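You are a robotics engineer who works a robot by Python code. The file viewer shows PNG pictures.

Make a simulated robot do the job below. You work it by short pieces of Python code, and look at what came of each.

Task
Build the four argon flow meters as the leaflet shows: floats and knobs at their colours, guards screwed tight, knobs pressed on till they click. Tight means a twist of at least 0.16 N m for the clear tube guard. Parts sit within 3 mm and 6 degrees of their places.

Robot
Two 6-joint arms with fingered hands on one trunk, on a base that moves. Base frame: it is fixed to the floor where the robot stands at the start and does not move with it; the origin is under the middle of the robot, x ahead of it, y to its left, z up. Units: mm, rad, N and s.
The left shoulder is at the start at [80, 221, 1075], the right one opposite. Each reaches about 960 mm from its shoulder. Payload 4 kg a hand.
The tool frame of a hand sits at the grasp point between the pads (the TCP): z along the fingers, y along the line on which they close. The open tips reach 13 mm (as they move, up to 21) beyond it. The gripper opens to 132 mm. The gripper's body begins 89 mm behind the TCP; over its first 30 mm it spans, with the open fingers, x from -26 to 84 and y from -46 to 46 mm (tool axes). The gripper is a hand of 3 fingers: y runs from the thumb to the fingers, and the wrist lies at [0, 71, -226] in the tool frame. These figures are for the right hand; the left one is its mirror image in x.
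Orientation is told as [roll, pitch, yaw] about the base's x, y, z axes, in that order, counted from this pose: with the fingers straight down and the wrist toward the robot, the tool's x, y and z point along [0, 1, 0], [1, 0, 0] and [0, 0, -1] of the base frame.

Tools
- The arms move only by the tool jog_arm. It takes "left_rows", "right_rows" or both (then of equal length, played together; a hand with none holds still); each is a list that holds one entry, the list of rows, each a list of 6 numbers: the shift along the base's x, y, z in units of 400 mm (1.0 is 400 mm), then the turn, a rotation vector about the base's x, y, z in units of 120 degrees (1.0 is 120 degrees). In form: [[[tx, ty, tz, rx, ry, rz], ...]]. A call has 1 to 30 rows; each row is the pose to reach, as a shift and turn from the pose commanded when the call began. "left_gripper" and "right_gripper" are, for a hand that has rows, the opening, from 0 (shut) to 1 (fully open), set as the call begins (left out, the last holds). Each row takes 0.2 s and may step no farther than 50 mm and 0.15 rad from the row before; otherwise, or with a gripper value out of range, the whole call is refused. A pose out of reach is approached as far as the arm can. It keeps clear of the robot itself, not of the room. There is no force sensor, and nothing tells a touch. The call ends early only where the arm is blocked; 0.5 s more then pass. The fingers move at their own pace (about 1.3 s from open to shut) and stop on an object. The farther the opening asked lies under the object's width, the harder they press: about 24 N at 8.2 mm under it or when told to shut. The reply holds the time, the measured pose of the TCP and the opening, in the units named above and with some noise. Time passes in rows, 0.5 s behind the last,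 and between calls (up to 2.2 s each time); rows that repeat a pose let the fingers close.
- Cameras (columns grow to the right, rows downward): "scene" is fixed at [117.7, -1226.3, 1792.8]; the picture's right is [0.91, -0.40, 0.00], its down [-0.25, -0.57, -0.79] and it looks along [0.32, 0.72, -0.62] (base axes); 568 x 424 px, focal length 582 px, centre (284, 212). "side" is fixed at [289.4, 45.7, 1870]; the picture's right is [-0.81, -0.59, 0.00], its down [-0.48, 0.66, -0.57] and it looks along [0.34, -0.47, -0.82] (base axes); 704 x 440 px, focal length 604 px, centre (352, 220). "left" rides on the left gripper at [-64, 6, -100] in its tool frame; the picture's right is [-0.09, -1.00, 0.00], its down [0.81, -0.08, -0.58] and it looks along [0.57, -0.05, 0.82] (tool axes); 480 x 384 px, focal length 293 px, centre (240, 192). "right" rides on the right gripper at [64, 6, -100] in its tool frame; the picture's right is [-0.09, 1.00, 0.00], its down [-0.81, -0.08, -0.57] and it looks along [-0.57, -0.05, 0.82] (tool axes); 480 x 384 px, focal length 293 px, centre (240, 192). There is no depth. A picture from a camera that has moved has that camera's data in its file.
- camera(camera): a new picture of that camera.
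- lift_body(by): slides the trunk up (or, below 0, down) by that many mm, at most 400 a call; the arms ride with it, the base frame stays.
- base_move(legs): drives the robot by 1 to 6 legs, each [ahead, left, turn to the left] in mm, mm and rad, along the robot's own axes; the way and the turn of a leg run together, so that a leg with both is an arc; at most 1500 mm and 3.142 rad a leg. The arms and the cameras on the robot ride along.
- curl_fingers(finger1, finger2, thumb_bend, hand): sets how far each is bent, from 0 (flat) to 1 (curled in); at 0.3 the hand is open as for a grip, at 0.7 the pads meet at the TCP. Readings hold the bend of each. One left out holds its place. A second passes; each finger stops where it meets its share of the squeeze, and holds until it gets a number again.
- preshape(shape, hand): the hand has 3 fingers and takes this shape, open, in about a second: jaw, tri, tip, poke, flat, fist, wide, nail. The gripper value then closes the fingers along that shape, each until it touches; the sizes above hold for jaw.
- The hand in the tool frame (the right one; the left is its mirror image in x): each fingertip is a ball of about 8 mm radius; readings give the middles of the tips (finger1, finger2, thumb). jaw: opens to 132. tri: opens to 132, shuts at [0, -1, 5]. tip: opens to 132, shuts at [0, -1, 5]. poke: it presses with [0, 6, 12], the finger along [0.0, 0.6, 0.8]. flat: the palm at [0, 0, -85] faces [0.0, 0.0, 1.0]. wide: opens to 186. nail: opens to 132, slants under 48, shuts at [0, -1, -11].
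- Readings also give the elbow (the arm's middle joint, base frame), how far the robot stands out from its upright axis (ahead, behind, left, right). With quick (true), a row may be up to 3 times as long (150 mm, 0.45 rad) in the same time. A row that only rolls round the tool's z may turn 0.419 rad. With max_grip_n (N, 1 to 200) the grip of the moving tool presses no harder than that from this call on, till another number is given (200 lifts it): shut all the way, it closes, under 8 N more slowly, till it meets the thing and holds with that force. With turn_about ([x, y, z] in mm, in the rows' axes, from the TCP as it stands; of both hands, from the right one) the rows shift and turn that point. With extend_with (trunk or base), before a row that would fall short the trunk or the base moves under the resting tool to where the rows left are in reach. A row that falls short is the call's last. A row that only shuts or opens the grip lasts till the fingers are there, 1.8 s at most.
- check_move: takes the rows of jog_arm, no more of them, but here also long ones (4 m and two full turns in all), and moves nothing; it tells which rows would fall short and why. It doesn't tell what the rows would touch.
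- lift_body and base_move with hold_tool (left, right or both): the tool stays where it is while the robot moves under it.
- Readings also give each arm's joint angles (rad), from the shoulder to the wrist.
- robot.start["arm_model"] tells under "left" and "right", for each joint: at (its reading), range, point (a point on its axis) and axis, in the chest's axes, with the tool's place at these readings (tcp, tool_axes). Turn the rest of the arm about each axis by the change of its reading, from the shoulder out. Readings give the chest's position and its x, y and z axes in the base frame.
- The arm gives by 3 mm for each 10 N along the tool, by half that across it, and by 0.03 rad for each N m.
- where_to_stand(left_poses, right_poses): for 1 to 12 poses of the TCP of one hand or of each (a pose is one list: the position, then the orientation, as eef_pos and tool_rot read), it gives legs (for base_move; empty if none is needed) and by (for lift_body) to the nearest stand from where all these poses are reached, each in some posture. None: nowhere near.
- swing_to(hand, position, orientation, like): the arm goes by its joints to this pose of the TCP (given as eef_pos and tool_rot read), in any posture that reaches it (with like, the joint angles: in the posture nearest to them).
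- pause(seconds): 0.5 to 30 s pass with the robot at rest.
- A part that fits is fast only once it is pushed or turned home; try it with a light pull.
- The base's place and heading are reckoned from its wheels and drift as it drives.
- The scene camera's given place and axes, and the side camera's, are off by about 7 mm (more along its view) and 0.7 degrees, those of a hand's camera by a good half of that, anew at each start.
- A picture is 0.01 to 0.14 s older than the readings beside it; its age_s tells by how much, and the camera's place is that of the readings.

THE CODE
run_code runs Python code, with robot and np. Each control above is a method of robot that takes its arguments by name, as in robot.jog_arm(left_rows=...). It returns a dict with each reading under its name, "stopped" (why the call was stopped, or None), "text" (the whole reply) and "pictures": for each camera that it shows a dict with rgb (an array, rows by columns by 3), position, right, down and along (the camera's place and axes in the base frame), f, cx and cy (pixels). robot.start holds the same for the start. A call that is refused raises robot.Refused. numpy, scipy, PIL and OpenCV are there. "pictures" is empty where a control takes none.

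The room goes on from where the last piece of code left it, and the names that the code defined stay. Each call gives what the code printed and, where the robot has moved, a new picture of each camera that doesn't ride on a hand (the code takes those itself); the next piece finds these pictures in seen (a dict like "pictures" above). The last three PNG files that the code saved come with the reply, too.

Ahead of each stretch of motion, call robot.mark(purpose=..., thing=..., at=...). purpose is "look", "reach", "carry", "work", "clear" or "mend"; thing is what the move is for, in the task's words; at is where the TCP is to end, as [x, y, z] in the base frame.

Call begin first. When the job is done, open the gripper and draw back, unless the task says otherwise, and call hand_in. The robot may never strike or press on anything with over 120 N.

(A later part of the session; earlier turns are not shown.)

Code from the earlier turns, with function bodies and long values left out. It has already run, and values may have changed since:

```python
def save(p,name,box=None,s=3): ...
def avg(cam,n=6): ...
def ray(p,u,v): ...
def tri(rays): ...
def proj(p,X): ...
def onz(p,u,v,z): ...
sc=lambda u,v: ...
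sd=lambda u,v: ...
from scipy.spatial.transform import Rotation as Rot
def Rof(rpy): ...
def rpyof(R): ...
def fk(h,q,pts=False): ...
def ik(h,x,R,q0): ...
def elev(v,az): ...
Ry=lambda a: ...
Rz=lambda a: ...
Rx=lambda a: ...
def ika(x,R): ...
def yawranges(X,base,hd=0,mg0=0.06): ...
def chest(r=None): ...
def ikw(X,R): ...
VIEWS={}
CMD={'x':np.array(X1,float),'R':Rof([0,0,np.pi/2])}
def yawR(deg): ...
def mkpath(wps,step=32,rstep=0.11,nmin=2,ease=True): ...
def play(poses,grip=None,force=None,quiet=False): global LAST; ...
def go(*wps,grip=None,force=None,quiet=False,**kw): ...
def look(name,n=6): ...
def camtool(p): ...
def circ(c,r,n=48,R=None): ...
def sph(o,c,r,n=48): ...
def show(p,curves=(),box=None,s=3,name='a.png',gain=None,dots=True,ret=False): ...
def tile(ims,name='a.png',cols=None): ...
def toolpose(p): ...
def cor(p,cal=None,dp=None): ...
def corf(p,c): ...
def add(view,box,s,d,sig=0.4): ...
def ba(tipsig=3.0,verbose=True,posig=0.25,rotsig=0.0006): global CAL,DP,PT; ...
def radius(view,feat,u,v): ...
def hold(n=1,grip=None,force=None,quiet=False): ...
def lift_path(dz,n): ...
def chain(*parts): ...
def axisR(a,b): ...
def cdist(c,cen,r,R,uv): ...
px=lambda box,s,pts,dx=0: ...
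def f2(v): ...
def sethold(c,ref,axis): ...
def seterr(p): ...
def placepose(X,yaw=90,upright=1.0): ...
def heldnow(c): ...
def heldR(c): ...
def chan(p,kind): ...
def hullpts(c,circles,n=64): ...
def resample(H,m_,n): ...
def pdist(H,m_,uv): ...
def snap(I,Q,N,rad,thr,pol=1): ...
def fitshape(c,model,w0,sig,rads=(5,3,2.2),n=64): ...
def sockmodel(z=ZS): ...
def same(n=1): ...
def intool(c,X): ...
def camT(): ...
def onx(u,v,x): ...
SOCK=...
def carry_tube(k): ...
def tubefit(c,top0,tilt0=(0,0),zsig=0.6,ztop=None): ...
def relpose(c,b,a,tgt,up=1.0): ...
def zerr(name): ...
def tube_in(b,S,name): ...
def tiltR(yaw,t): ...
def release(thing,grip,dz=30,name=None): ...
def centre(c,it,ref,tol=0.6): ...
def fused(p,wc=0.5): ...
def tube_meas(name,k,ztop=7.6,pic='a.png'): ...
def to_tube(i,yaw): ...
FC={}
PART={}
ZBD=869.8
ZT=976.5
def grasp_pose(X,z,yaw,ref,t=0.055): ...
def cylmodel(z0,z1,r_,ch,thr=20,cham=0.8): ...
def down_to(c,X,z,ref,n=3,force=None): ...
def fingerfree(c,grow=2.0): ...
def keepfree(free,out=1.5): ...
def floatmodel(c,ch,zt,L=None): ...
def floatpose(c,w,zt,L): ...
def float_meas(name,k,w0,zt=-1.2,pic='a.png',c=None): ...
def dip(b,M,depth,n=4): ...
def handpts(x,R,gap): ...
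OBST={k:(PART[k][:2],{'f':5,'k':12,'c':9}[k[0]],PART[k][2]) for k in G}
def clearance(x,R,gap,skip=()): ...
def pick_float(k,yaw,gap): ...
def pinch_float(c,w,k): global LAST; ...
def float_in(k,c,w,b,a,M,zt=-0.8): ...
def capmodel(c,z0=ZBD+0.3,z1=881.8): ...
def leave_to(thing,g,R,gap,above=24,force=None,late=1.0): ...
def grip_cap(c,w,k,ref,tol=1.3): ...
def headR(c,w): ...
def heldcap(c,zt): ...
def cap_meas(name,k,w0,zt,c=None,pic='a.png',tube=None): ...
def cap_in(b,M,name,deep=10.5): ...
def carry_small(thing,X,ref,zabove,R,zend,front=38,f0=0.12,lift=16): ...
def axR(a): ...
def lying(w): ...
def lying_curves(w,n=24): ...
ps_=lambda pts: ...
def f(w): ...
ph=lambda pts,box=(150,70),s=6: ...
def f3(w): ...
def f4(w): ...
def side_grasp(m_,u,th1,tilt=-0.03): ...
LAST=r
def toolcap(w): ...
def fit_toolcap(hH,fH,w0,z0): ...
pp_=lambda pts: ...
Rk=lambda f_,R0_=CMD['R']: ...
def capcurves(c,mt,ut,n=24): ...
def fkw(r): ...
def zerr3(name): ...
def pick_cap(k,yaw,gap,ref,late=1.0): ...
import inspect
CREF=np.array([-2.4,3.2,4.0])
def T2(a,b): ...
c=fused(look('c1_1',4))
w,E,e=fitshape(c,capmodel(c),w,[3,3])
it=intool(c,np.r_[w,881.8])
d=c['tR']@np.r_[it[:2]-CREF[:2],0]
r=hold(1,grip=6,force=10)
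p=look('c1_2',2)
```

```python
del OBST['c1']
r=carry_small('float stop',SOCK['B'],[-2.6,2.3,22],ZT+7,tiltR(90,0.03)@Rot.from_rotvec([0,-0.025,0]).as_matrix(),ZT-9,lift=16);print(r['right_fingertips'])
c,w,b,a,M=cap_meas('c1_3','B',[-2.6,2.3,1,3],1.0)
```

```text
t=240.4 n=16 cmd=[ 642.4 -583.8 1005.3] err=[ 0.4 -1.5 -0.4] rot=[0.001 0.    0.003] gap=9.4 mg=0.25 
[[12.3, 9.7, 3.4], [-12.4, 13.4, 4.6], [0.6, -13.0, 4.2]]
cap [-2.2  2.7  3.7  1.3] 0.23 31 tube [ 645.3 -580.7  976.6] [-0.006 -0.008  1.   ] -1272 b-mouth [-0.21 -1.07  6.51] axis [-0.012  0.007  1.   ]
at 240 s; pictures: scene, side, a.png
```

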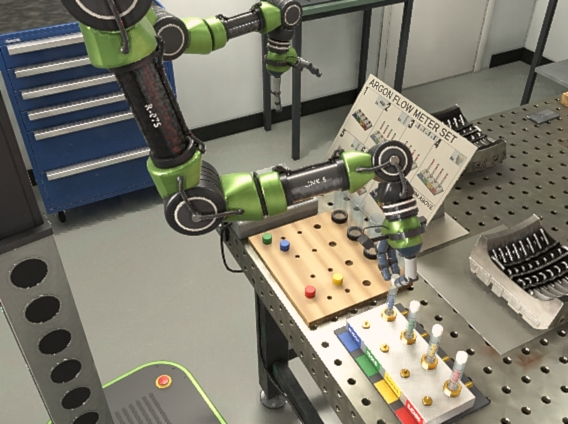

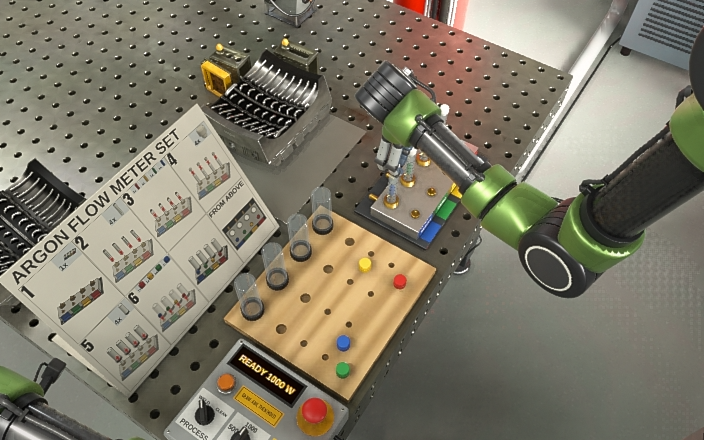

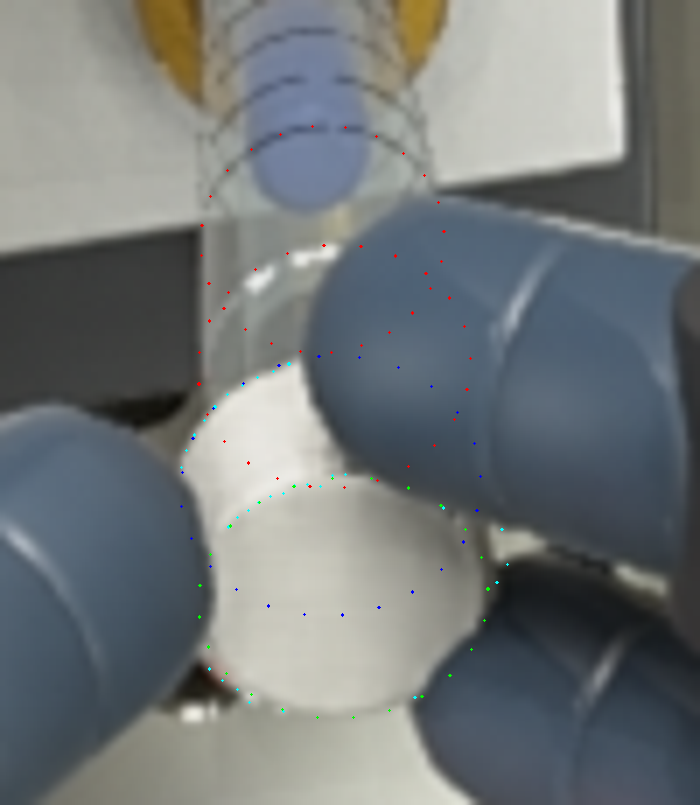

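```python
go(relpose(c,b,a,M+[-0.3,0.1,1.8],up=0.0),step=5,rstep=0.04);print(LAST['right_fingertips'])
c,w,b,a,M=cap_meas('c1_4','B',w,1.0,tube=M)
```

```text
t=241.7 n=2 cmd=[ 642.3 -582.6 1000.6] err=[ 1.1 -1.  -0.7] rot=[0.001 0.    0.003] gap=9.4 mg=0.44 
[[12.3, 9.7, 3.4], [-12.4, 13.4, 4.6], [0.6, -13.0, 4.2]]
cap [-1.8  3.   3.7  5.3] 0.18 30 tube [ 644.8 -580.9  976.5] [-0.009 -0.006  1.   ] -1424 b-mouth [-0.88  0.69  2.11] axis [0.028 0.007 1.   ]
at 242 s; pictures: scene, side, a.png
```

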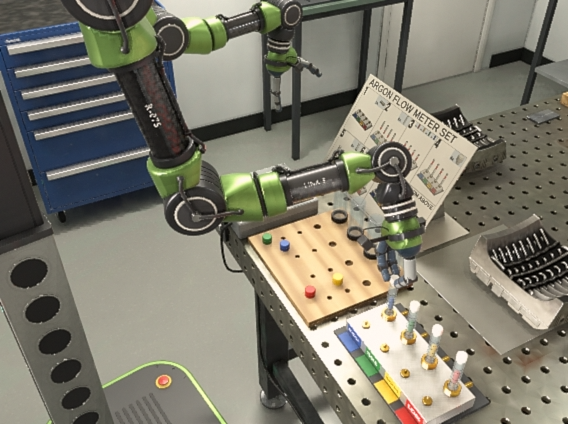

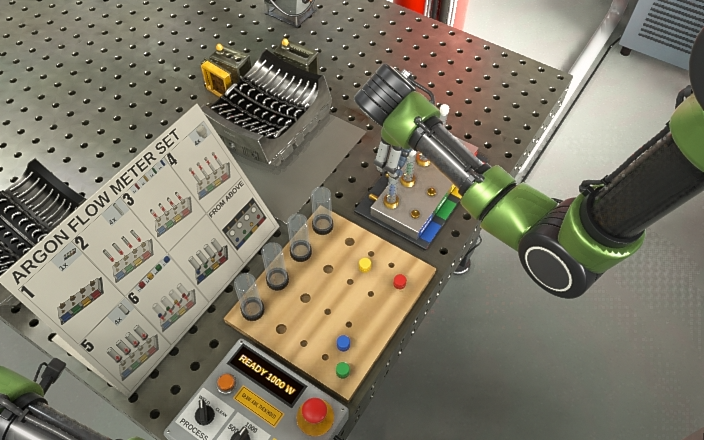

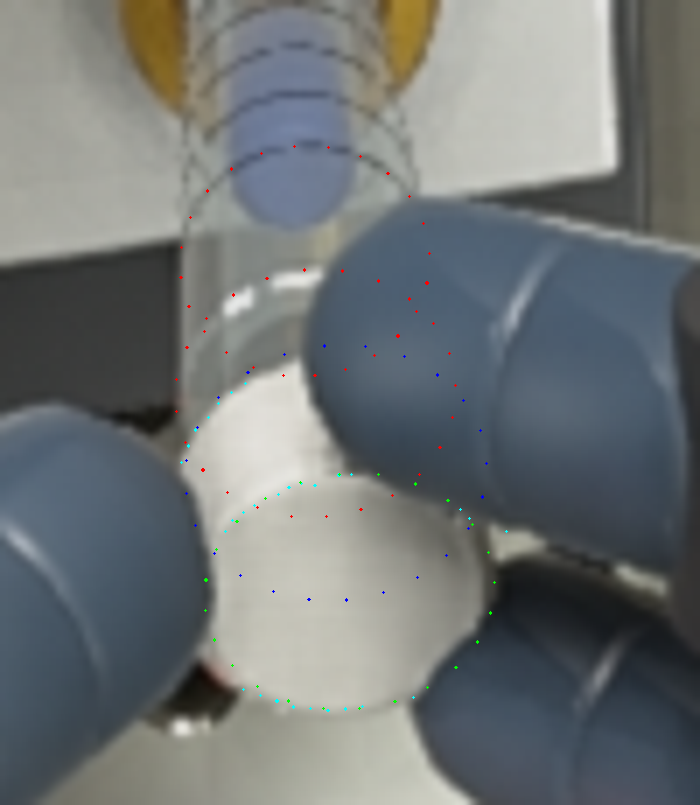

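```python
ok=cap_in(M+[0.35,0.55,2.0],M,'c1_5');print(ok)
```

```text
t=242.9 n=4 cmd=[ 641.9 -583.1  994.1] err=[-1.2 -0.2 -0.8] rot=[0.001 0.    0.003] gap=9.0 mg=0.45 
zerr -0.37 [[0.0, 0.0, 0.0], [1.0, 0.5, 1.3], [0.0, 0.0, 0.0]]
t=244.0 n=3 cmd=[ 641.9 -583.1  988.1] err=[ 0.9 -0.2  1.9] rot=[-0.     0.001  0.005] gap=10.5 mg=0.47 
seat zerr 1.55 [[0.5, -1.3, 0.1], [0.9, 0.6, 0.9], [0.0, 0.5, -0.3]]
True
at 244 s; pictures: scene, side, b.png
```

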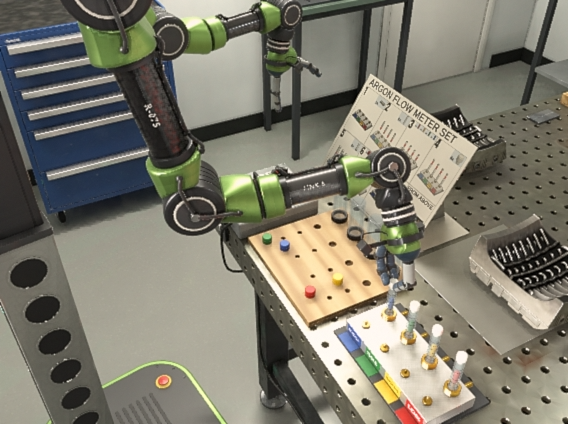

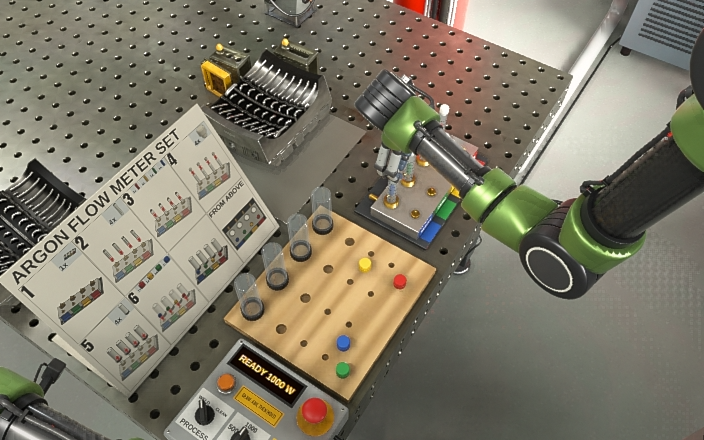

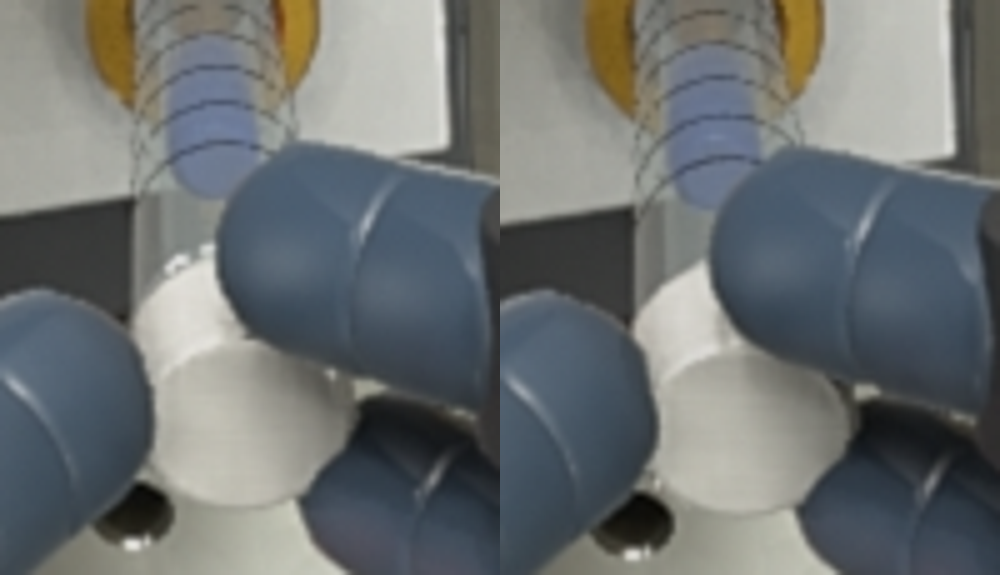

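```python
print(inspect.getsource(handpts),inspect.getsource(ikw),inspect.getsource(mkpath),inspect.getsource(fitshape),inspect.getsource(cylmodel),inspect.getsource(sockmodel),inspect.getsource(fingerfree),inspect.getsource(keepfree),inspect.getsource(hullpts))
def yrange(X,z,lim=0.05):
    ok=[y for y in range(-60,220,5) if ikw(np.r_[X[:2],z],yawR(y))[1]>lim];return (min(ok),max(ok),len(ok)) if ok else None
for k in 'RYGB': print(k,[(z,yrange(SOCK[k],z)) for z in(985,995,1095)])
for k in('g4','g3','g2','g1'): print(k,PART[k],[(z,yrange(PART[k],z)) for z in(970,1000,1095)])
pd=corf(avg('side',8),FC['side']);ps=corf(avg('scene',8),FC['scene'])
show(pd,box=(0,100,290,410),s=4,name='a.png');show(ps,box=(320,65,485,260),s=6,name='b.png')
```

```text
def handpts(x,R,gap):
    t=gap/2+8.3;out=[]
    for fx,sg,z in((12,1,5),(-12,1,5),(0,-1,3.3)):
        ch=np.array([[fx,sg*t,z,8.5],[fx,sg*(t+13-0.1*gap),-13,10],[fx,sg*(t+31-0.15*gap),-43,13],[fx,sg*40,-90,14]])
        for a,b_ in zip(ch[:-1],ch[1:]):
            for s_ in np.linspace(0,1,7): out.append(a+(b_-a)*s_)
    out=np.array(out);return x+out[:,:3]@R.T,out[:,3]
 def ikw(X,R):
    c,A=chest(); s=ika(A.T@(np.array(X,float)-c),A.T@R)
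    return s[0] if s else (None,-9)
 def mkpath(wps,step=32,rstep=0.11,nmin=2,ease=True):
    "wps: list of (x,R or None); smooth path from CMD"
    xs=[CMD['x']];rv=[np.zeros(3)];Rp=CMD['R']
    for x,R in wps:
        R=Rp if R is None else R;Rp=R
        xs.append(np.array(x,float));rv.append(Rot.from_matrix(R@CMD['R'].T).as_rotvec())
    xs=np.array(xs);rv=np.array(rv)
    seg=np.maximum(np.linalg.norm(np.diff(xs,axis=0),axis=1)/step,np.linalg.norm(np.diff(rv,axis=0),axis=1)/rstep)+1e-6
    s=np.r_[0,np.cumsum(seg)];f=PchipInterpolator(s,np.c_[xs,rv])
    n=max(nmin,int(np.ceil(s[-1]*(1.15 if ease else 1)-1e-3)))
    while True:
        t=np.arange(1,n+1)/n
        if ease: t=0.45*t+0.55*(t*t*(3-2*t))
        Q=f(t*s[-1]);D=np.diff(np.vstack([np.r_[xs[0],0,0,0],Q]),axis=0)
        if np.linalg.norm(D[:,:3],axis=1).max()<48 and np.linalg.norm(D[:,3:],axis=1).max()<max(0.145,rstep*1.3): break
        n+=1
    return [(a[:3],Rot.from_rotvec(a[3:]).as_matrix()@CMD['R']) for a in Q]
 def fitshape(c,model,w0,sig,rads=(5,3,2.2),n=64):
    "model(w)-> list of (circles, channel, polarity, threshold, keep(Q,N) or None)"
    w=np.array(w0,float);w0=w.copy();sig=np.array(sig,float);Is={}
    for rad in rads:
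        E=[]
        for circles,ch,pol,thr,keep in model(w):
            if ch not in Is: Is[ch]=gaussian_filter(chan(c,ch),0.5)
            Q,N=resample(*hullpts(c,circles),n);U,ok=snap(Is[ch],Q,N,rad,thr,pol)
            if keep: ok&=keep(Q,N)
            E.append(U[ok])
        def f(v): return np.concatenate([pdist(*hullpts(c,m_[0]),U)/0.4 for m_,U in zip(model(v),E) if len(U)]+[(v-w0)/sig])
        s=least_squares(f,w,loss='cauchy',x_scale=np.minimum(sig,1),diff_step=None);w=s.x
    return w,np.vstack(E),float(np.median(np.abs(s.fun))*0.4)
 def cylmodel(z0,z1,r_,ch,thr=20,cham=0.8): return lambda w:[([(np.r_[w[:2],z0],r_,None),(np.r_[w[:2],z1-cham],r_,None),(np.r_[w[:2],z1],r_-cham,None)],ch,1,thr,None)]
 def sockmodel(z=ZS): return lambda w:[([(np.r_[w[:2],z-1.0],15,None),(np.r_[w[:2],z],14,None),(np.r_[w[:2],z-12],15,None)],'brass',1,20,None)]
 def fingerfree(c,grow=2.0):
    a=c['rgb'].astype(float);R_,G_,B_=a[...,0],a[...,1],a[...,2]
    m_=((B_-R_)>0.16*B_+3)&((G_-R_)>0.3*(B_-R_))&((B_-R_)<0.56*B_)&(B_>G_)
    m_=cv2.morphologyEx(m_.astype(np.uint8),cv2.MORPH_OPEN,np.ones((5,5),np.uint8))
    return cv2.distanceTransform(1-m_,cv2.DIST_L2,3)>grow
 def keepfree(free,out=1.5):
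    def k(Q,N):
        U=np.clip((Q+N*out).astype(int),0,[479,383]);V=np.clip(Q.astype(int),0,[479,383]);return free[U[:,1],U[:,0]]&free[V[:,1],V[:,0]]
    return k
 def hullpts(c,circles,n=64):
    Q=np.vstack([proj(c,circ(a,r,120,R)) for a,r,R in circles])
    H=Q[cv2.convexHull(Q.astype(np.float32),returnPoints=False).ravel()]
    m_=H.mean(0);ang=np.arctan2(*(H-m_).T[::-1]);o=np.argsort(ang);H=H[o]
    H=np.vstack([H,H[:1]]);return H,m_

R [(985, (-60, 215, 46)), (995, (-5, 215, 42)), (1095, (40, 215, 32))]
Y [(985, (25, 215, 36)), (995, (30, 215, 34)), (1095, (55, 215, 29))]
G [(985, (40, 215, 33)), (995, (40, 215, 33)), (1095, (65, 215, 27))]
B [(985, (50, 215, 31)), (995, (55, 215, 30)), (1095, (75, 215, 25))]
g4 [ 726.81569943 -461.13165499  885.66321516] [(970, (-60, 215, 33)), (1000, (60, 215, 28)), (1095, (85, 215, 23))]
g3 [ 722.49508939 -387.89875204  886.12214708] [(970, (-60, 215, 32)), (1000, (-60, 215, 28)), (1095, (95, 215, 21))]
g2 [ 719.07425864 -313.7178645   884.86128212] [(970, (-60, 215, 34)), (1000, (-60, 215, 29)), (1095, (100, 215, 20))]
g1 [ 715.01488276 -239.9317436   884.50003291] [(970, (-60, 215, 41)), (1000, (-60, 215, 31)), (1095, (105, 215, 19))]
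at 244 s; pictures: a.png, b.png
```

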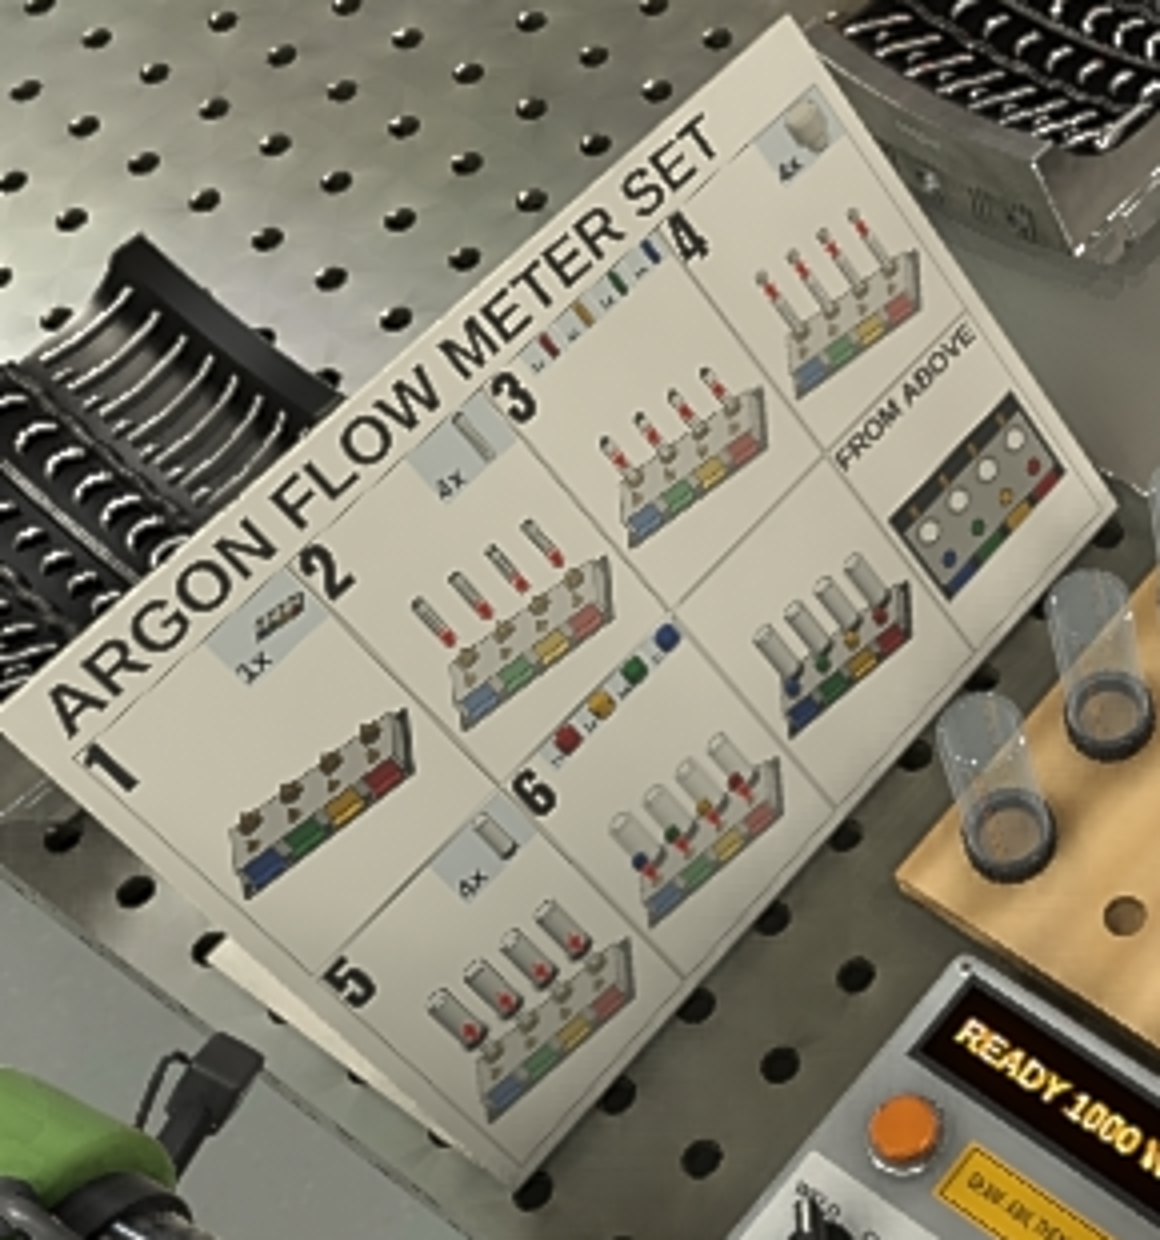

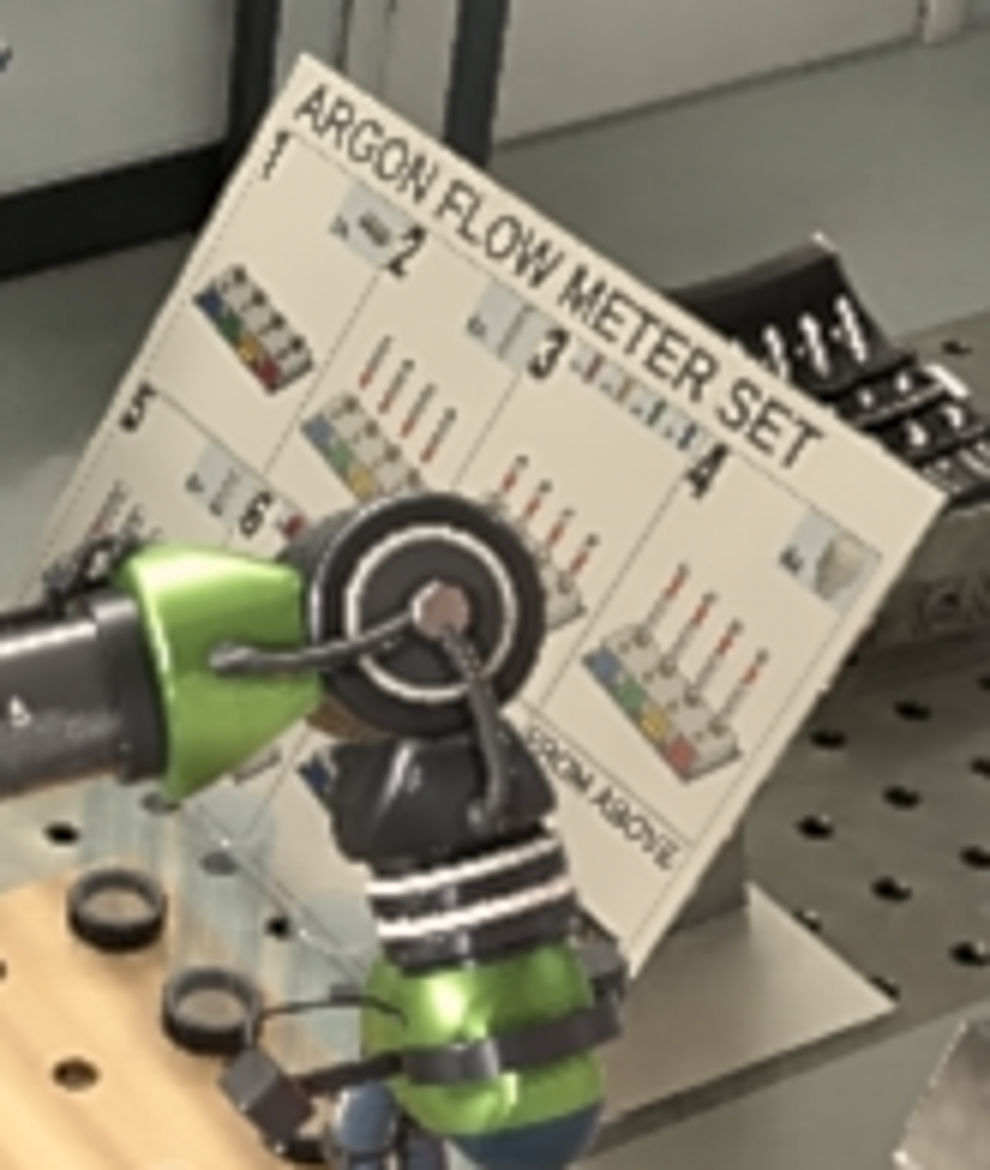

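```python
print(robot.start['arm_model']['right']); print(LAST['text'])
for k in 'RB':
    for y in range(-60,240,15):
        c_,A=chest();s=ika(A.T@(np.r_[SOCK[k][:2],990]-c_),A.T@yawR(y))
        print(k,y,[(np.round(q,2).tolist(),round(m,2)) for q,m in s][:2])
```

```text
{'at': [0.13631, 1.57481, 0.0, 2.14955, 0.09111, 1.86663, -0.07819], 'range': [[-1.8675, 1.8675], [-1.15192, 2.16421], [0.0, 0.0], [0.03491, 2.56563], [-2.86234, 2.86234], [-2.00713, 2.00713], [-3.00197, 3.00197]], 'point': [[76.1, -220.6, 104.0], [76.5, -220.6, 0.4], [187.9, -235.9, 1.2], [447.7, -271.6, 41.1], [419.1, -267.7, 153.3], [291.6, -250.2, 347.0], [246.9, -250.2, 293.2]], 'axis': [[0.0033, -0.0002, -1.0], [-0.1359, -0.9907, -0.0002], [0.0, 0.0, 0.0], [-0.1359, -0.9907, -0.0002], [-0.5479, 0.075, 0.8332], [-0.0602, -0.9969, 0.0501], [-0.6384, -0.0001, -0.7697]], 'slides': [False, False, False, False, False, False, False], 'tcp': [222.2, -250.3, 121.0], 'tool_axes': [[0.0001, 1.0, -0.0002], [1.0, -0.0001, 0.0057], [0.0057, -0.0002, -1.0]]}
time_s: 244.0
left_eef_pos: [768.2, 127.9, 1048.6]
left_tool_rot: [-0.002, -0.498, 0.206]
left_finger_gap: 131.9
left_shape: jaw
left_bend: [0.3, 0.3, 0.3]
left_fingertips: [[-11.8, 74.2, 5.1], [12.6, 74.3, 5.9], [0.7, -74.5, 4.5]]
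left_joint angles: [0.0, 0.644, 0.0, 0.979, 0.0, -1.82, 0.0]
left_elbow: [383.7, 49.0, 1301.1]
right_eef_pos: [642.8, -583.3, 990.0]
right_tool_rot: [-0.024, -0.03, 1.576]
right_finger_gap: 10.5
right_shape: tri
right_bend: [0.7, 0.67, 0.67]
right_fingertips: [[12.8, 8.4, 3.5], [-11.5, 14.0, 5.5], [0.6, -12.5, 3.9]]
right_joint angles: [0.408, 0.096, 0.0, 1.607, -0.646, -1.529, -1.798]
right_elbow: [298.0, -451.2, 1213.3]
right joints allow a turn about the tool's z of: [0.698, -1.047]
trunk travel left (down, up): [-833.0, 7.0]
robot x, y, heading: [98.9, -235.6, 0.209]
stands out: [807.0, 290.0, 292.0, 511.0]
chest position: [105.2, -235.7, 1579.8]
chest axes: [[0.9789, 0.2041, -0.0025], [-0.2041, 0.9789, 0.0001], [0.0025, 0.0004, 1.0]]
R -60 [([0.92, 0.82, 0.0, 0.45, 0.23, -1.93, 0.34], np.float64(0.07)), ([0.92, 0.82, 0.0, 0.45, -2.91, 1.93, -2.8], np.float64(-0.05))]
R -45 [([0.89, 0.87, 0.0, 0.35, 0.07, -1.91, 0.1], np.float64(0.09)), ([0.89, 0.87, 0.0, 0.35, -3.07, 1.91, -3.04], np.float64(-0.21))]
R -30 [([0.86, 0.87, 0.0, 0.36, -0.09, -1.92, -0.13], np.float64(0.09)), ([0.86, 0.87, 0.0, 0.36, 3.05, 1.92, 3.01], np.float64(-0.19))]
R -15 [([0.83, 0.81, 0.0, 0.47, -0.25, -1.93, -0.37], np.float64(0.07)), ([0.83, 0.81, 0.0, 0.47, 2.9, 1.93, 2.77], np.float64(-0.03))]
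R 0 [([0.8, 0.75, 0.0, 0.59, -0.39, -1.92, -0.62], np.float64(0.09)), ([0.8, 0.75, 0.0, 0.59, 2.75, 1.92, 2.52], np.float64(0.09))]
R 15 [([0.78, 0.67, 0.0, 0.72, -0.52, -1.87, -0.87], np.float64(0.14)), ([0.78, 0.67, 0.0, 0.72, 2.62, 1.87, 2.27], np.float64(0.14))]
R 30 [([0.76, 0.6, 0.0, 0.85, -0.62, -1.78, -1.11], np.float64(0.22)), ([0.76, 0.6, 0.0, 0.85, 2.52, 1.78, 2.03], np.float64(0.22))]
R 45 [([0.75, 0.53, 0.0, 0.97, -0.68, -1.67, -1.34], np.float64(0.34)), ([0.75, 0.53, 0.0, 0.97, 2.46, 1.67, 1.8], np.float64(0.34))]
R 60 [([0.75, 0.47, 0.0, 1.08, -0.7, -1.54, -1.57], np.float64(0.47)), ([0.75, 0.47, 0.0, 1.08, 2.44, 1.54, 1.57], np.float64(0.42))]
R 75 [([0.75, 0.41, 0.0, 1.17, -0.68, -1.39, -1.8], np.float64(0.61)), ([0.75, 0.41, 0.0, 1.17, 2.47, 1.39, 1.34], np.float64(0.4))]
R 90 [([0.77, 0.35, 0.0, 1.25, -0.61, -1.25, -2.04], np.float64(0.76)), ([0.77, 0.35, 0.0, 1.25, 2.53, 1.25, 1.1], np.float64(0.33))]
R 105 [([0.79, 0.31, 0.0, 1.31, -0.49, -1.12, -2.31], np.float64(0.69)), ([0.79, 0.31, 0.0, 1.31, 2.65, 1.12, 0.83], np.float64(0.21))]
R 120 [([0.82, 0.28, 0.0, 1.36, -0.32, -1.01, -2.63], np.float64(0.37)), ([0.82, 0.28, 0.0, 1.36, 2.82, 1.01, 0.51], np.float64(0.04))]
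R 135 [([0.86, 0.27, 0.0, 1.38, -0.1, -0.95, -2.98], np.float64(0.02)), ([0.86, 0.27, 0.0, 1.38, 3.04, 0.95, 0.16], np.float64(-0.18))]
R 150 [([0.9, 0.27, 0.0, 1.37, 0.13, -0.96, 2.94], np.float64(0.07)), ([0.9, 0.27, 0.0, 1.37, -3.01, 0.96, -0.21], np.float64(-0.14))]
R 165 [([0.93, 0.28, 0.0, 1.35, 0.35, -1.02, 2.59], np.float64(0.41)), ([0.93, 0.28, 0.0, 1.35, -2.79, 1.02, -0.55], np.float64(0.07))]
R 180 [([0.96, 0.32, 0.0, 1.31, 0.51, -1.13, 2.28], np.float64(0.72)), ([0.96, 0.32, 0.0, 1.31, -2.63, 1.13, -0.86], np.float64(0.23))]
R 195 [([0.99, 0.36, 0.0, 1.24, 0.62, -1.27, 2.01], np.float64(0.74)), ([0.99, 0.36, 0.0, 1.24, -2.52, 1.27, -1.13], np.float64(0.34))]
R 210 [([1.0, 0.41, 0.0, 1.16, 0.68, -1.41, 1.77], np.float64(0.59)), ([1.0, 0.41, 0.0, 1.16, -2.46, 1.41, -1.37], np.float64(0.4))]
R 225 [([1.0, 0.48, 0.0, 1.06, 0.7, -1.56, 1.54], np.float64(0.45)), ([1.0, 0.48, 0.0, 1.06, -2.44, 1.56, -1.6], np.float64(0.42))]
B -60 [([0.63, 0.33, 0.0, 1.29, 0.47, -2.16, 0.78], np.float64(-0.16)), ([0.63, 0.33, 0.0, 1.29, -2.67, 2.16, -2.36], np.float64(-0.16))]
B -45 [([0.6, 0.35, 0.0, 1.25, 0.32, -2.24, 0.51], np.float64(-0.23)), ([0.6, 0.35, 0.0, 1.25, -2.82, 2.24, -2.63], np.float64(-0.23))]
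B -30 [([0.56, 0.37, 0.0, 1.23, 0.14, -2.28, 0.22], np.float64(-0.28)), ([0.56, 0.37, 0.0, 1.23, -3.0, 2.28, -2.92], np.float64(-0.28))]
B -15 [([0.53, 0.37, 0.0, 1.22, -0.05, -2.29, -0.08], np.float64(-0.29)), ([0.53, 0.37, 0.0, 1.22, 3.09, 2.29, 3.06], np.float64(-0.29))]
B 0 [([0.49, 0.36, 0.0, 1.24, -0.24, -2.26, -0.38], np.float64(-0.26)), ([0.49, 0.36, 0.0, 1.24, 2.9, 2.26, 2.77], np.float64(-0.26))]
B 15 [([0.46, 0.34, 0.0, 1.27, -0.4, -2.2, -0.65], np.float64(-0.2)), ([0.46, 0.34, 0.0, 1.27, 2.74, 2.2, 2.49], np.float64(-0.2))]
B 30 [([0.43, 0.31, 0.0, 1.32, -0.53, -2.11, -0.91], np.float64(-0.1)), ([0.43, 0.31, 0.0, 1.32, 2.61, 2.11, 2.23], np.float64(-0.1))]
B 45 [([0.4, 0.27, 0.0, 1.38, -0.63, -1.99, -1.14], np.float64(0.01)), ([0.4, 0.27, 0.0, 1.38, 2.52, 1.99, 2.0], np.float64(0.01))]
B 60 [([0.39, 0.22, 0.0, 1.44, -0.68, -1.86, -1.36], np.float64(0.15)), ([0.39, 0.22, 0.0, 1.44, 2.46, 1.86, 1.78], np.float64(0.15))]
B 75 [([0.38, 0.17, 0.0, 1.51, -0.7, -1.71, -1.57], np.float64(0.3)), ([0.38, 0.17, 0.0, 1.51, 2.44, 1.71, 1.57], np.float64(0.3))]
B 90 [([0.38, 0.12, 0.0, 1.57, -0.68, -1.55, -1.78], np.float64(0.46)), ([0.38, 0.12, 0.0, 1.57, 2.46, 1.55, 1.36], np.float64(0.41))]
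B 105 [([0.39, 0.07, 0.0, 1.63, -0.63, -1.39, -2.0], np.float64(0.61)), ([0.39, 0.07, 0.0, 1.63, 2.51, 1.39, 1.14], np.float64(0.35))]
B 120 [([0.42, 0.03, 0.0, 1.68, -0.53, -1.24, -2.25], np.float64(0.75)), ([0.42, 0.03, 0.0, 1.68, 2.62, 1.24, 0.89], np.float64(0.25))]
B 135 [([0.46, 0.0, 0.0, 1.71, -0.37, -1.12, -2.54], np.float64(0.46)), ([0.46, 0.0, 0.0, 1.71, 2.77, 1.12, 0.6], np.float64(0.09))]
B 150 [([0.5, -0.02, 0.0, 1.73, -0.17, -1.03, -2.88], np.float64(0.12)), ([0.5, -0.02, 0.0, 1.73, 2.97, 1.03, 0.26], np.float64(-0.11))]
B 165 [([0.55, -0.02, 0.0, 1.73, 0.06, -1.02, 3.05], np.float64(-0.04)), ([0.55, -0.02, 0.0, 1.73, -3.08, 1.02, -0.1], np.float64(-0.22))]
B 180 [([0.6, -0.01, 0.0, 1.72, 0.28, -1.07, 2.7], np.float64(0.3)), ([0.6, -0.01, 0.0, 1.72, -2.86, 1.07, -0.44], np.float64(0.01))]
B 195 [([0.64, 0.02, 0.0, 1.69, 0.46, -1.18, 2.39], np.float64(0.62)), ([0.64, 0.02, 0.0, 1.69, -2.68, 1.18, -0.76], np.float64(0.18))]
B 210 [([0.67, 0.05, 0.0, 1.65, 0.59, -1.32, 2.12], np.float64(0.69)), ([0.67, 0.05, 0.0, 1.65, -2.55, 1.32, -1.02], np.float64(0.31))]
B 225 [([0.69, 0.1, 0.0, 1.6, 0.67, -1.48, 1.88], np.float64(0.53)), ([0.69, 0.1, 0.0, 1.6, -2.48, 1.48, -1.26], np.float64(0.39))]
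at 244 s; pictures: none, as the robot has not moved
```

```python
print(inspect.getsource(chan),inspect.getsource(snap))
c=fused(VIEWS['c1_0']);
def colm(w): return [([(np.r_[w[:2],ZBD+0.3],w[2],None),(np.r_[w[:2],ZBD+w[3]],w[2],None)],'dark',1,15,None)]
w,E,e=fitshape(c,colm,[715,-240,20.5,15],[4,4,1,2]);print(w,e,len(E))
uv=proj(c,np.r_[w[:2],880][None])[0]
im1=show(c,[(E,'red'),(circ(np.r_[w[:2],ZBD+w[3]],15.5,24),'lime'),(circ(np.r_[w[:2],ZBD],15.5,24),'cyan'),(circ(np.r_[w[:2],ZBD+w[3]],18,24),'yellow')],box=(uv[0]-50,uv[1]-45,uv[0]+50,uv[1]+70),s=8,gain=0.6,ret=True)
c=fused(VIEWS['c2_0b']);w2,E,e=fitshape(c,colm,[719,-314,20.5,15],[4,4,1,2]);print(w2,e,len(E));uv=proj(c,np.r_[w2[:2],880][None])[0]
im2=show(c,box=(uv[0]-50,uv[1]-45,uv[0]+50,uv[1]+70),s=8,gain=0.6,ret=True)
tile([im1,im2],'a.png')
```

```text
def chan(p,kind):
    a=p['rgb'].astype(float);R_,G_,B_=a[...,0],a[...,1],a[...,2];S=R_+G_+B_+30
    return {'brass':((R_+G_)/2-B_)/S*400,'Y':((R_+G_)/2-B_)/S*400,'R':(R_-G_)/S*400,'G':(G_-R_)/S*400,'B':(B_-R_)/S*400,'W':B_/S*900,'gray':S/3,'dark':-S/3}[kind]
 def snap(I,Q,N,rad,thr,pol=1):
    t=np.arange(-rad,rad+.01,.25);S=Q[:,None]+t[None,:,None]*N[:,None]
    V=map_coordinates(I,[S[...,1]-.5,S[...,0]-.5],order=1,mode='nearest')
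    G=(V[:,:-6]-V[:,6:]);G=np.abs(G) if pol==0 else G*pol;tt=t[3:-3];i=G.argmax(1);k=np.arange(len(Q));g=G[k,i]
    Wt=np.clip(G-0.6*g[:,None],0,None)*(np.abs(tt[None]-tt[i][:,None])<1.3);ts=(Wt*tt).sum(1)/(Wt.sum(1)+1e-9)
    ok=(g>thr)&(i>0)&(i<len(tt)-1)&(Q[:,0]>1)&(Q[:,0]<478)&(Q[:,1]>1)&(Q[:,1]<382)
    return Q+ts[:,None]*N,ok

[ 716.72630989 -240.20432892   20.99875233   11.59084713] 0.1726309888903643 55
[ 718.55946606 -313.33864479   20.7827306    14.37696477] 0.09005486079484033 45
at 244 s; pictures: a.png
```

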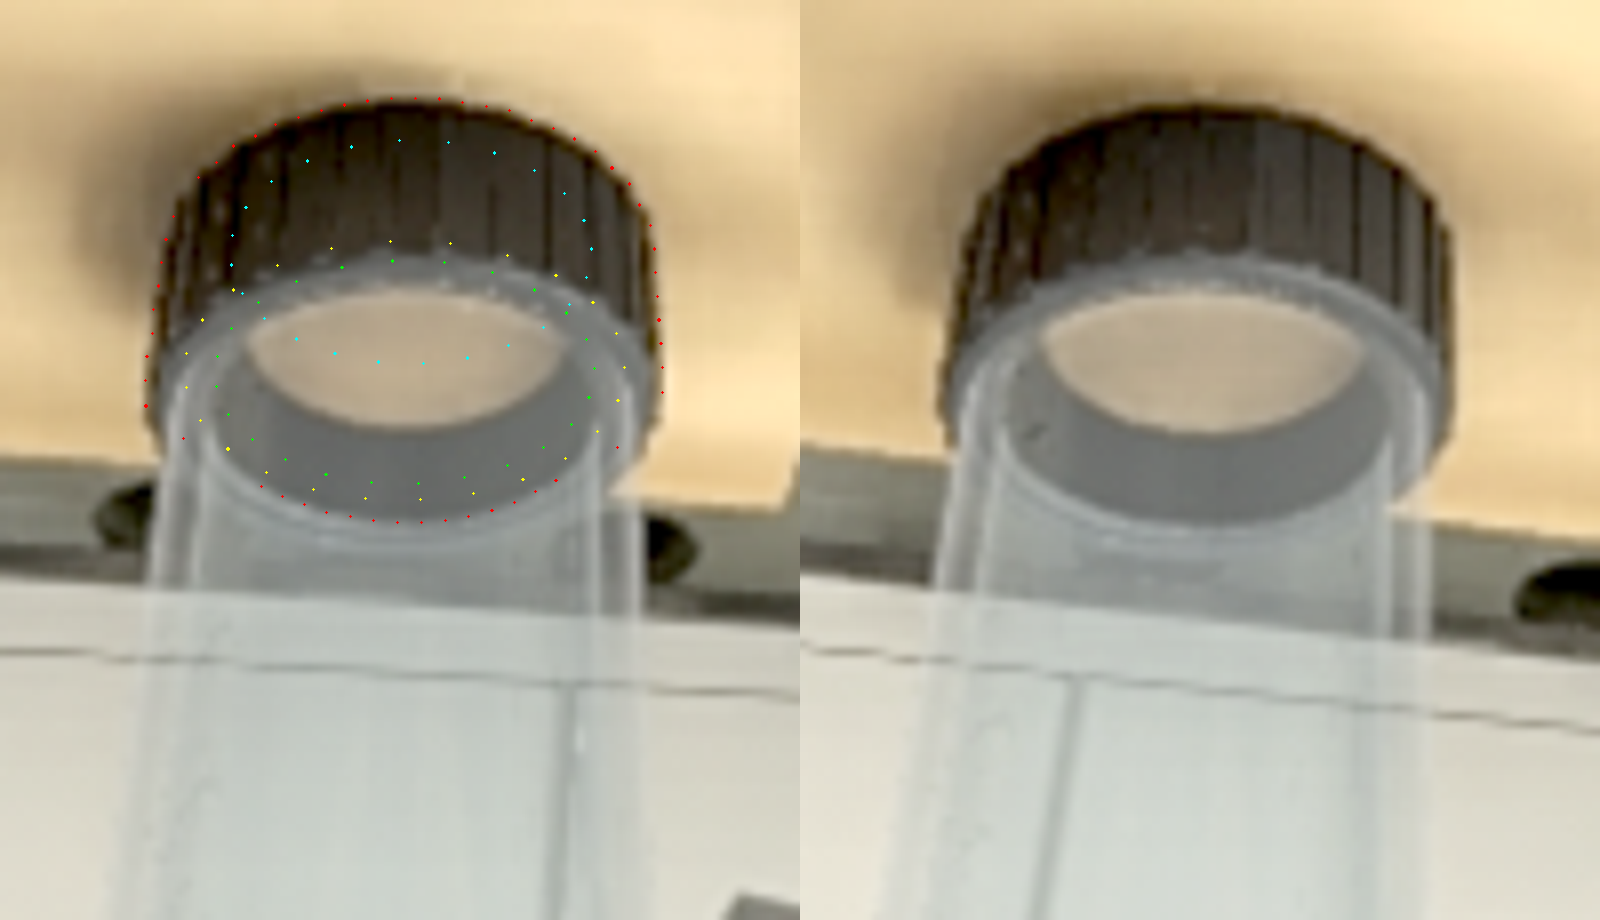

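```python
def colm2(w):
    X=lambda h:np.r_[w[:2],ZBD+h]
    return [([(X(0),w[2],None),(X(w[3]),w[2],None)],'dark',1,15,lambda Q,N:N[:,1]<0.15),
            ([(X(w[3]),w[2]-0.4,None)],'gray',1,10,lambda Q,N:N[:,1]<-0.6),
            ([(X(w[3]),w[4],None)],'gray',1,10,lambda Q,N:N[:,1]<-0.75),
            ([(X(w[3]),w[4],None)],'dark',1,10,lambda Q,N:N[:,1]>0.6),
            ([(X(0),w[4],None)],'gray',1,10,lambda Q,N:N[:,1]>0.75)]
ims=[]
for n,k in(('c1_0','g1'),('c2_0b','g2'),('c3_0','g3'),('c4_0','g4')):
    c=fused(VIEWS[n]);w,E,e=fitshape(c,colm2,[*PART[k][:2],20.6,16,16],[4,4,1,2,1],rads=(5,4,3,2.2));print(k,w.round(2),round(e,2),len(E))
    uv=proj(c,np.r_[w[:2],880][None])[0];X=lambda h:np.r_[w[:2],ZBD+h]
    ims.append(show(c,[(E,'red'),(circ(X(w[3]),w[4],24),'lime'),(circ(X(0),w[4],24),'cyan'),(circ(X(w[3]),18,24),'yellow'),(circ(X(w[3]+25),18,24),'yellow'),(circ(X(w[3]+25),16,24),'blue')],box=(uv[0]-42,uv[1]-40,uv[0]+42,uv[1]+70),s=5.5,gain=0.6,ret=True))
tile(ims,'a.png')
```

```text
g1 [ 717.06 -240.08   21.01   14.37   16.22] 0.16 110
g2 [ 718.95 -313.19   20.84   14.23   16.15] 0.16 110
g3 [ 723.08 -386.5    21.06   13.97   16.17] 0.12 42
g4 [ 726.84 -461.87   20.13   15.06   16.13] 0.19 65
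at 244 s; pictures: a.png
```

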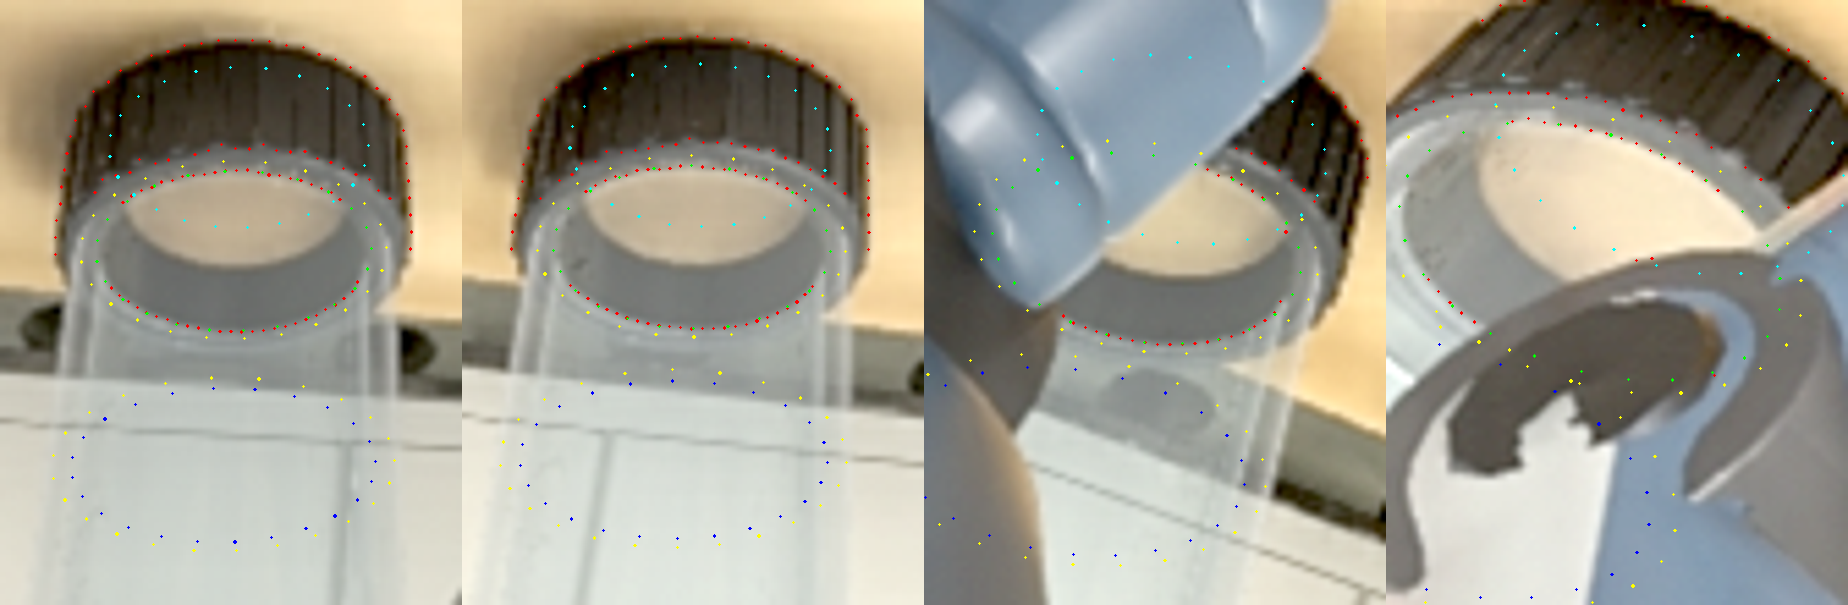

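```python
CR,CH,CI,GR=20.9,14.2,16.1,19.0
p=release('float stop',44,dz=24,name='c1_8');OBST['tB']=(OBST['tB'][0],9,988.5)
GREF=np.array([0,1.4,4.2]);GT=0.025
g,R=grasp_pose([726.8,-461.5],968,120,GREF,GT)
robot.mark(purpose='reach',thing='clear tube guard',at=g.tolist())
ps=mkpath([(g+[-22,-30,42],tiltR(114,GT)),(g+[0,0,26],R)],step=34,rstep=0.11);print(min(clearance(a_,b_,44) for a_,b_ in ps))
r=play(ps);print(r['right_fingertips'])
c=fused(look('g4_0',6))
X=lambda h:np.r_[726.8,-461.5,ZBD+h]
tile([show(p,box=(140,40,340,240),s=4,ret=True),show(c,[(circ(X(0),CR,36),'red'),(circ(X(107.5),GR,36),'lime')],box=(140,20,340,220),s=4,ret=True)],'a.png')
```

```text
t=246.4 n=4 cmd=[ 641.9 -583.1 1012.1] err=[-0.5 -0.4 -1. ] rot=[0.001 0.    0.003] gap=43.6 mg=0.42 
(10.8, 'g4')
t=248.1 n=6 cmd=[ 727.6 -462.8  998.2] err=[-0.6  0.1  0.8] rot=[ 0.003  0.005 -0.004] gap=43.6 mg=0.44 
[[12.0, 29.1, 4.9], [-12.0, 30.0, 6.1], [0.4, -31.0, 3.3]]
at 248 s; pictures: scene, side, a.png
```

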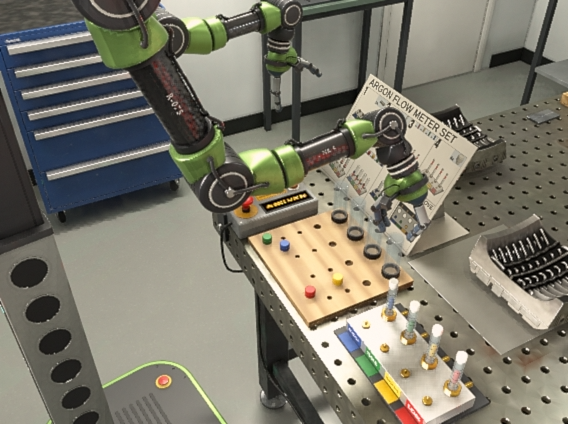

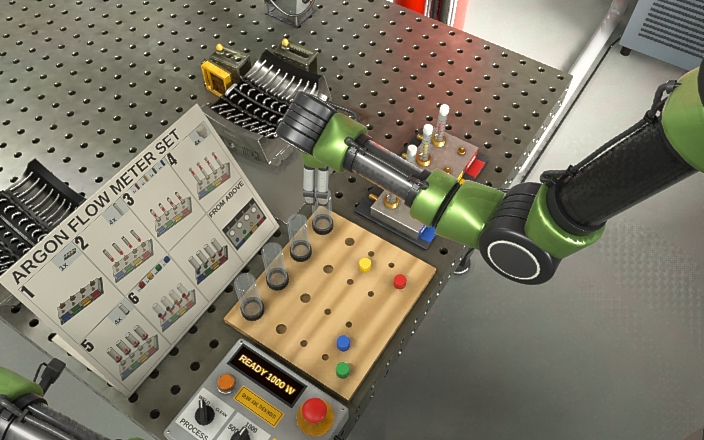

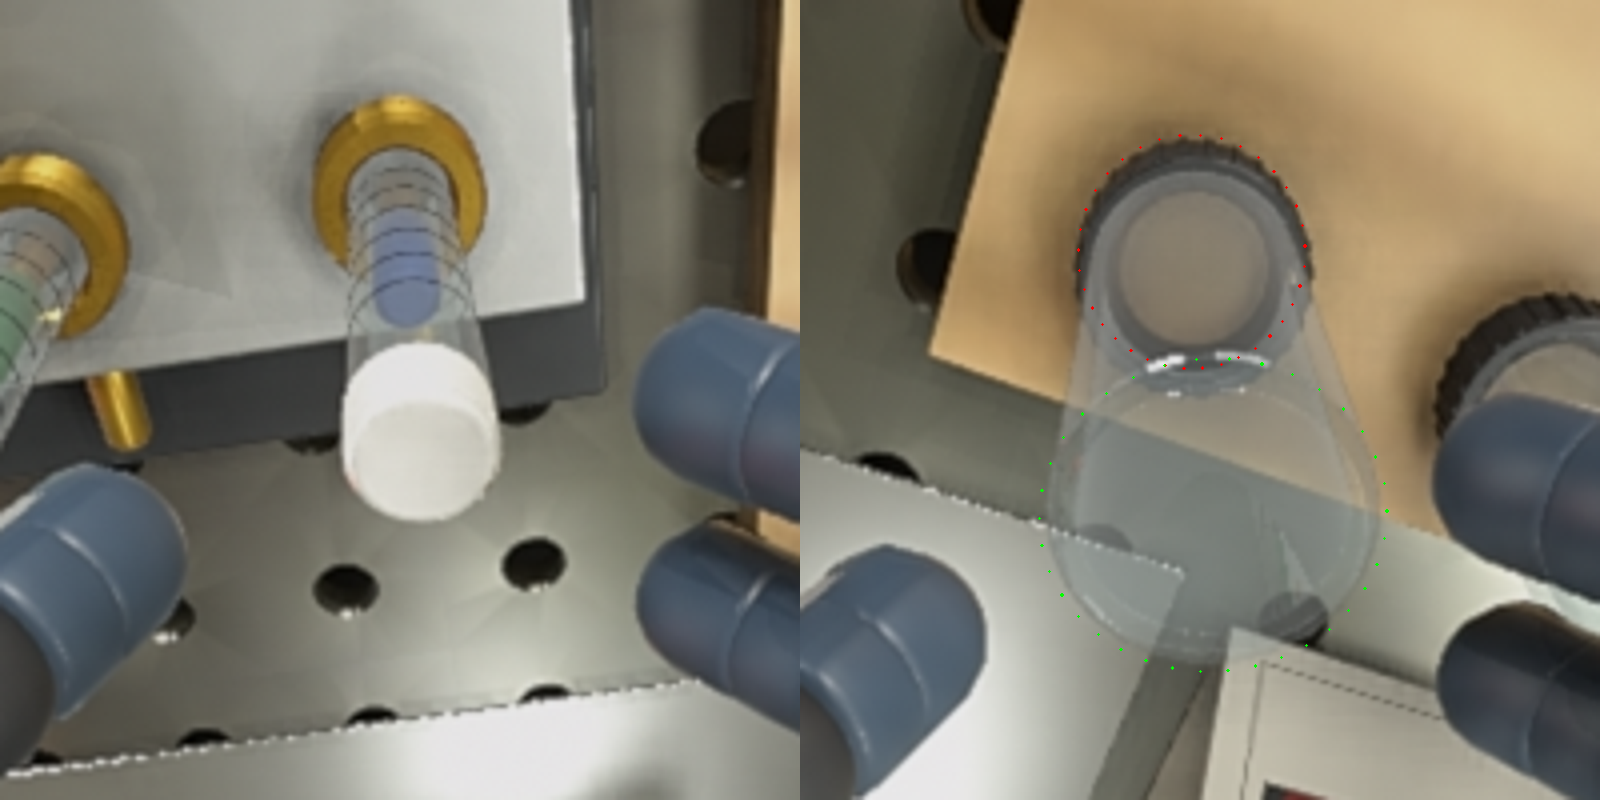

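```python
def gstand(c):
    kf=keepfree(fingerfree(c))
    def m_(w):
        X=lambda h:np.r_[w[:2],ZBD+h]
        return [([(X(0.2),CR,None),(X(CH),CR,None)],'dark',1,12,lambda Q,N:kf(Q,N)&(N[:,1]<0.05)),
                ([(X(CH),w[3],None),(X(w[2]-0.6),w[3],None),(X(w[2]),w[3]-0.6,None)],'B',0,3,lambda Q,N:kf(Q,N)&(N[:,1]>-0.45))]
    return m_
w,E,e=fitshape(c,gstand(c),[726.8,-461.5,106.5,18.5],[3,3,3,1],rads=(4,3,2.2));print(w,e,len(E))
X=lambda h:np.r_[w[:2],ZBD+h]
tile([show(c,[(E,'red'),(circ(X(w[2]),w[3],36),'lime'),(circ(X(CH),CI,24),'cyan')],box=(190,45,300,200),s=7,ret=True),show(c,box=(190,45,300,200),s=7,gain=1,ret=True)],'a.png')
```

```text
[ 727.35303408 -461.15280432  105.08454423   18.49763673] 0.2590070625768767 76
at 248 s; pictures: a.png
```

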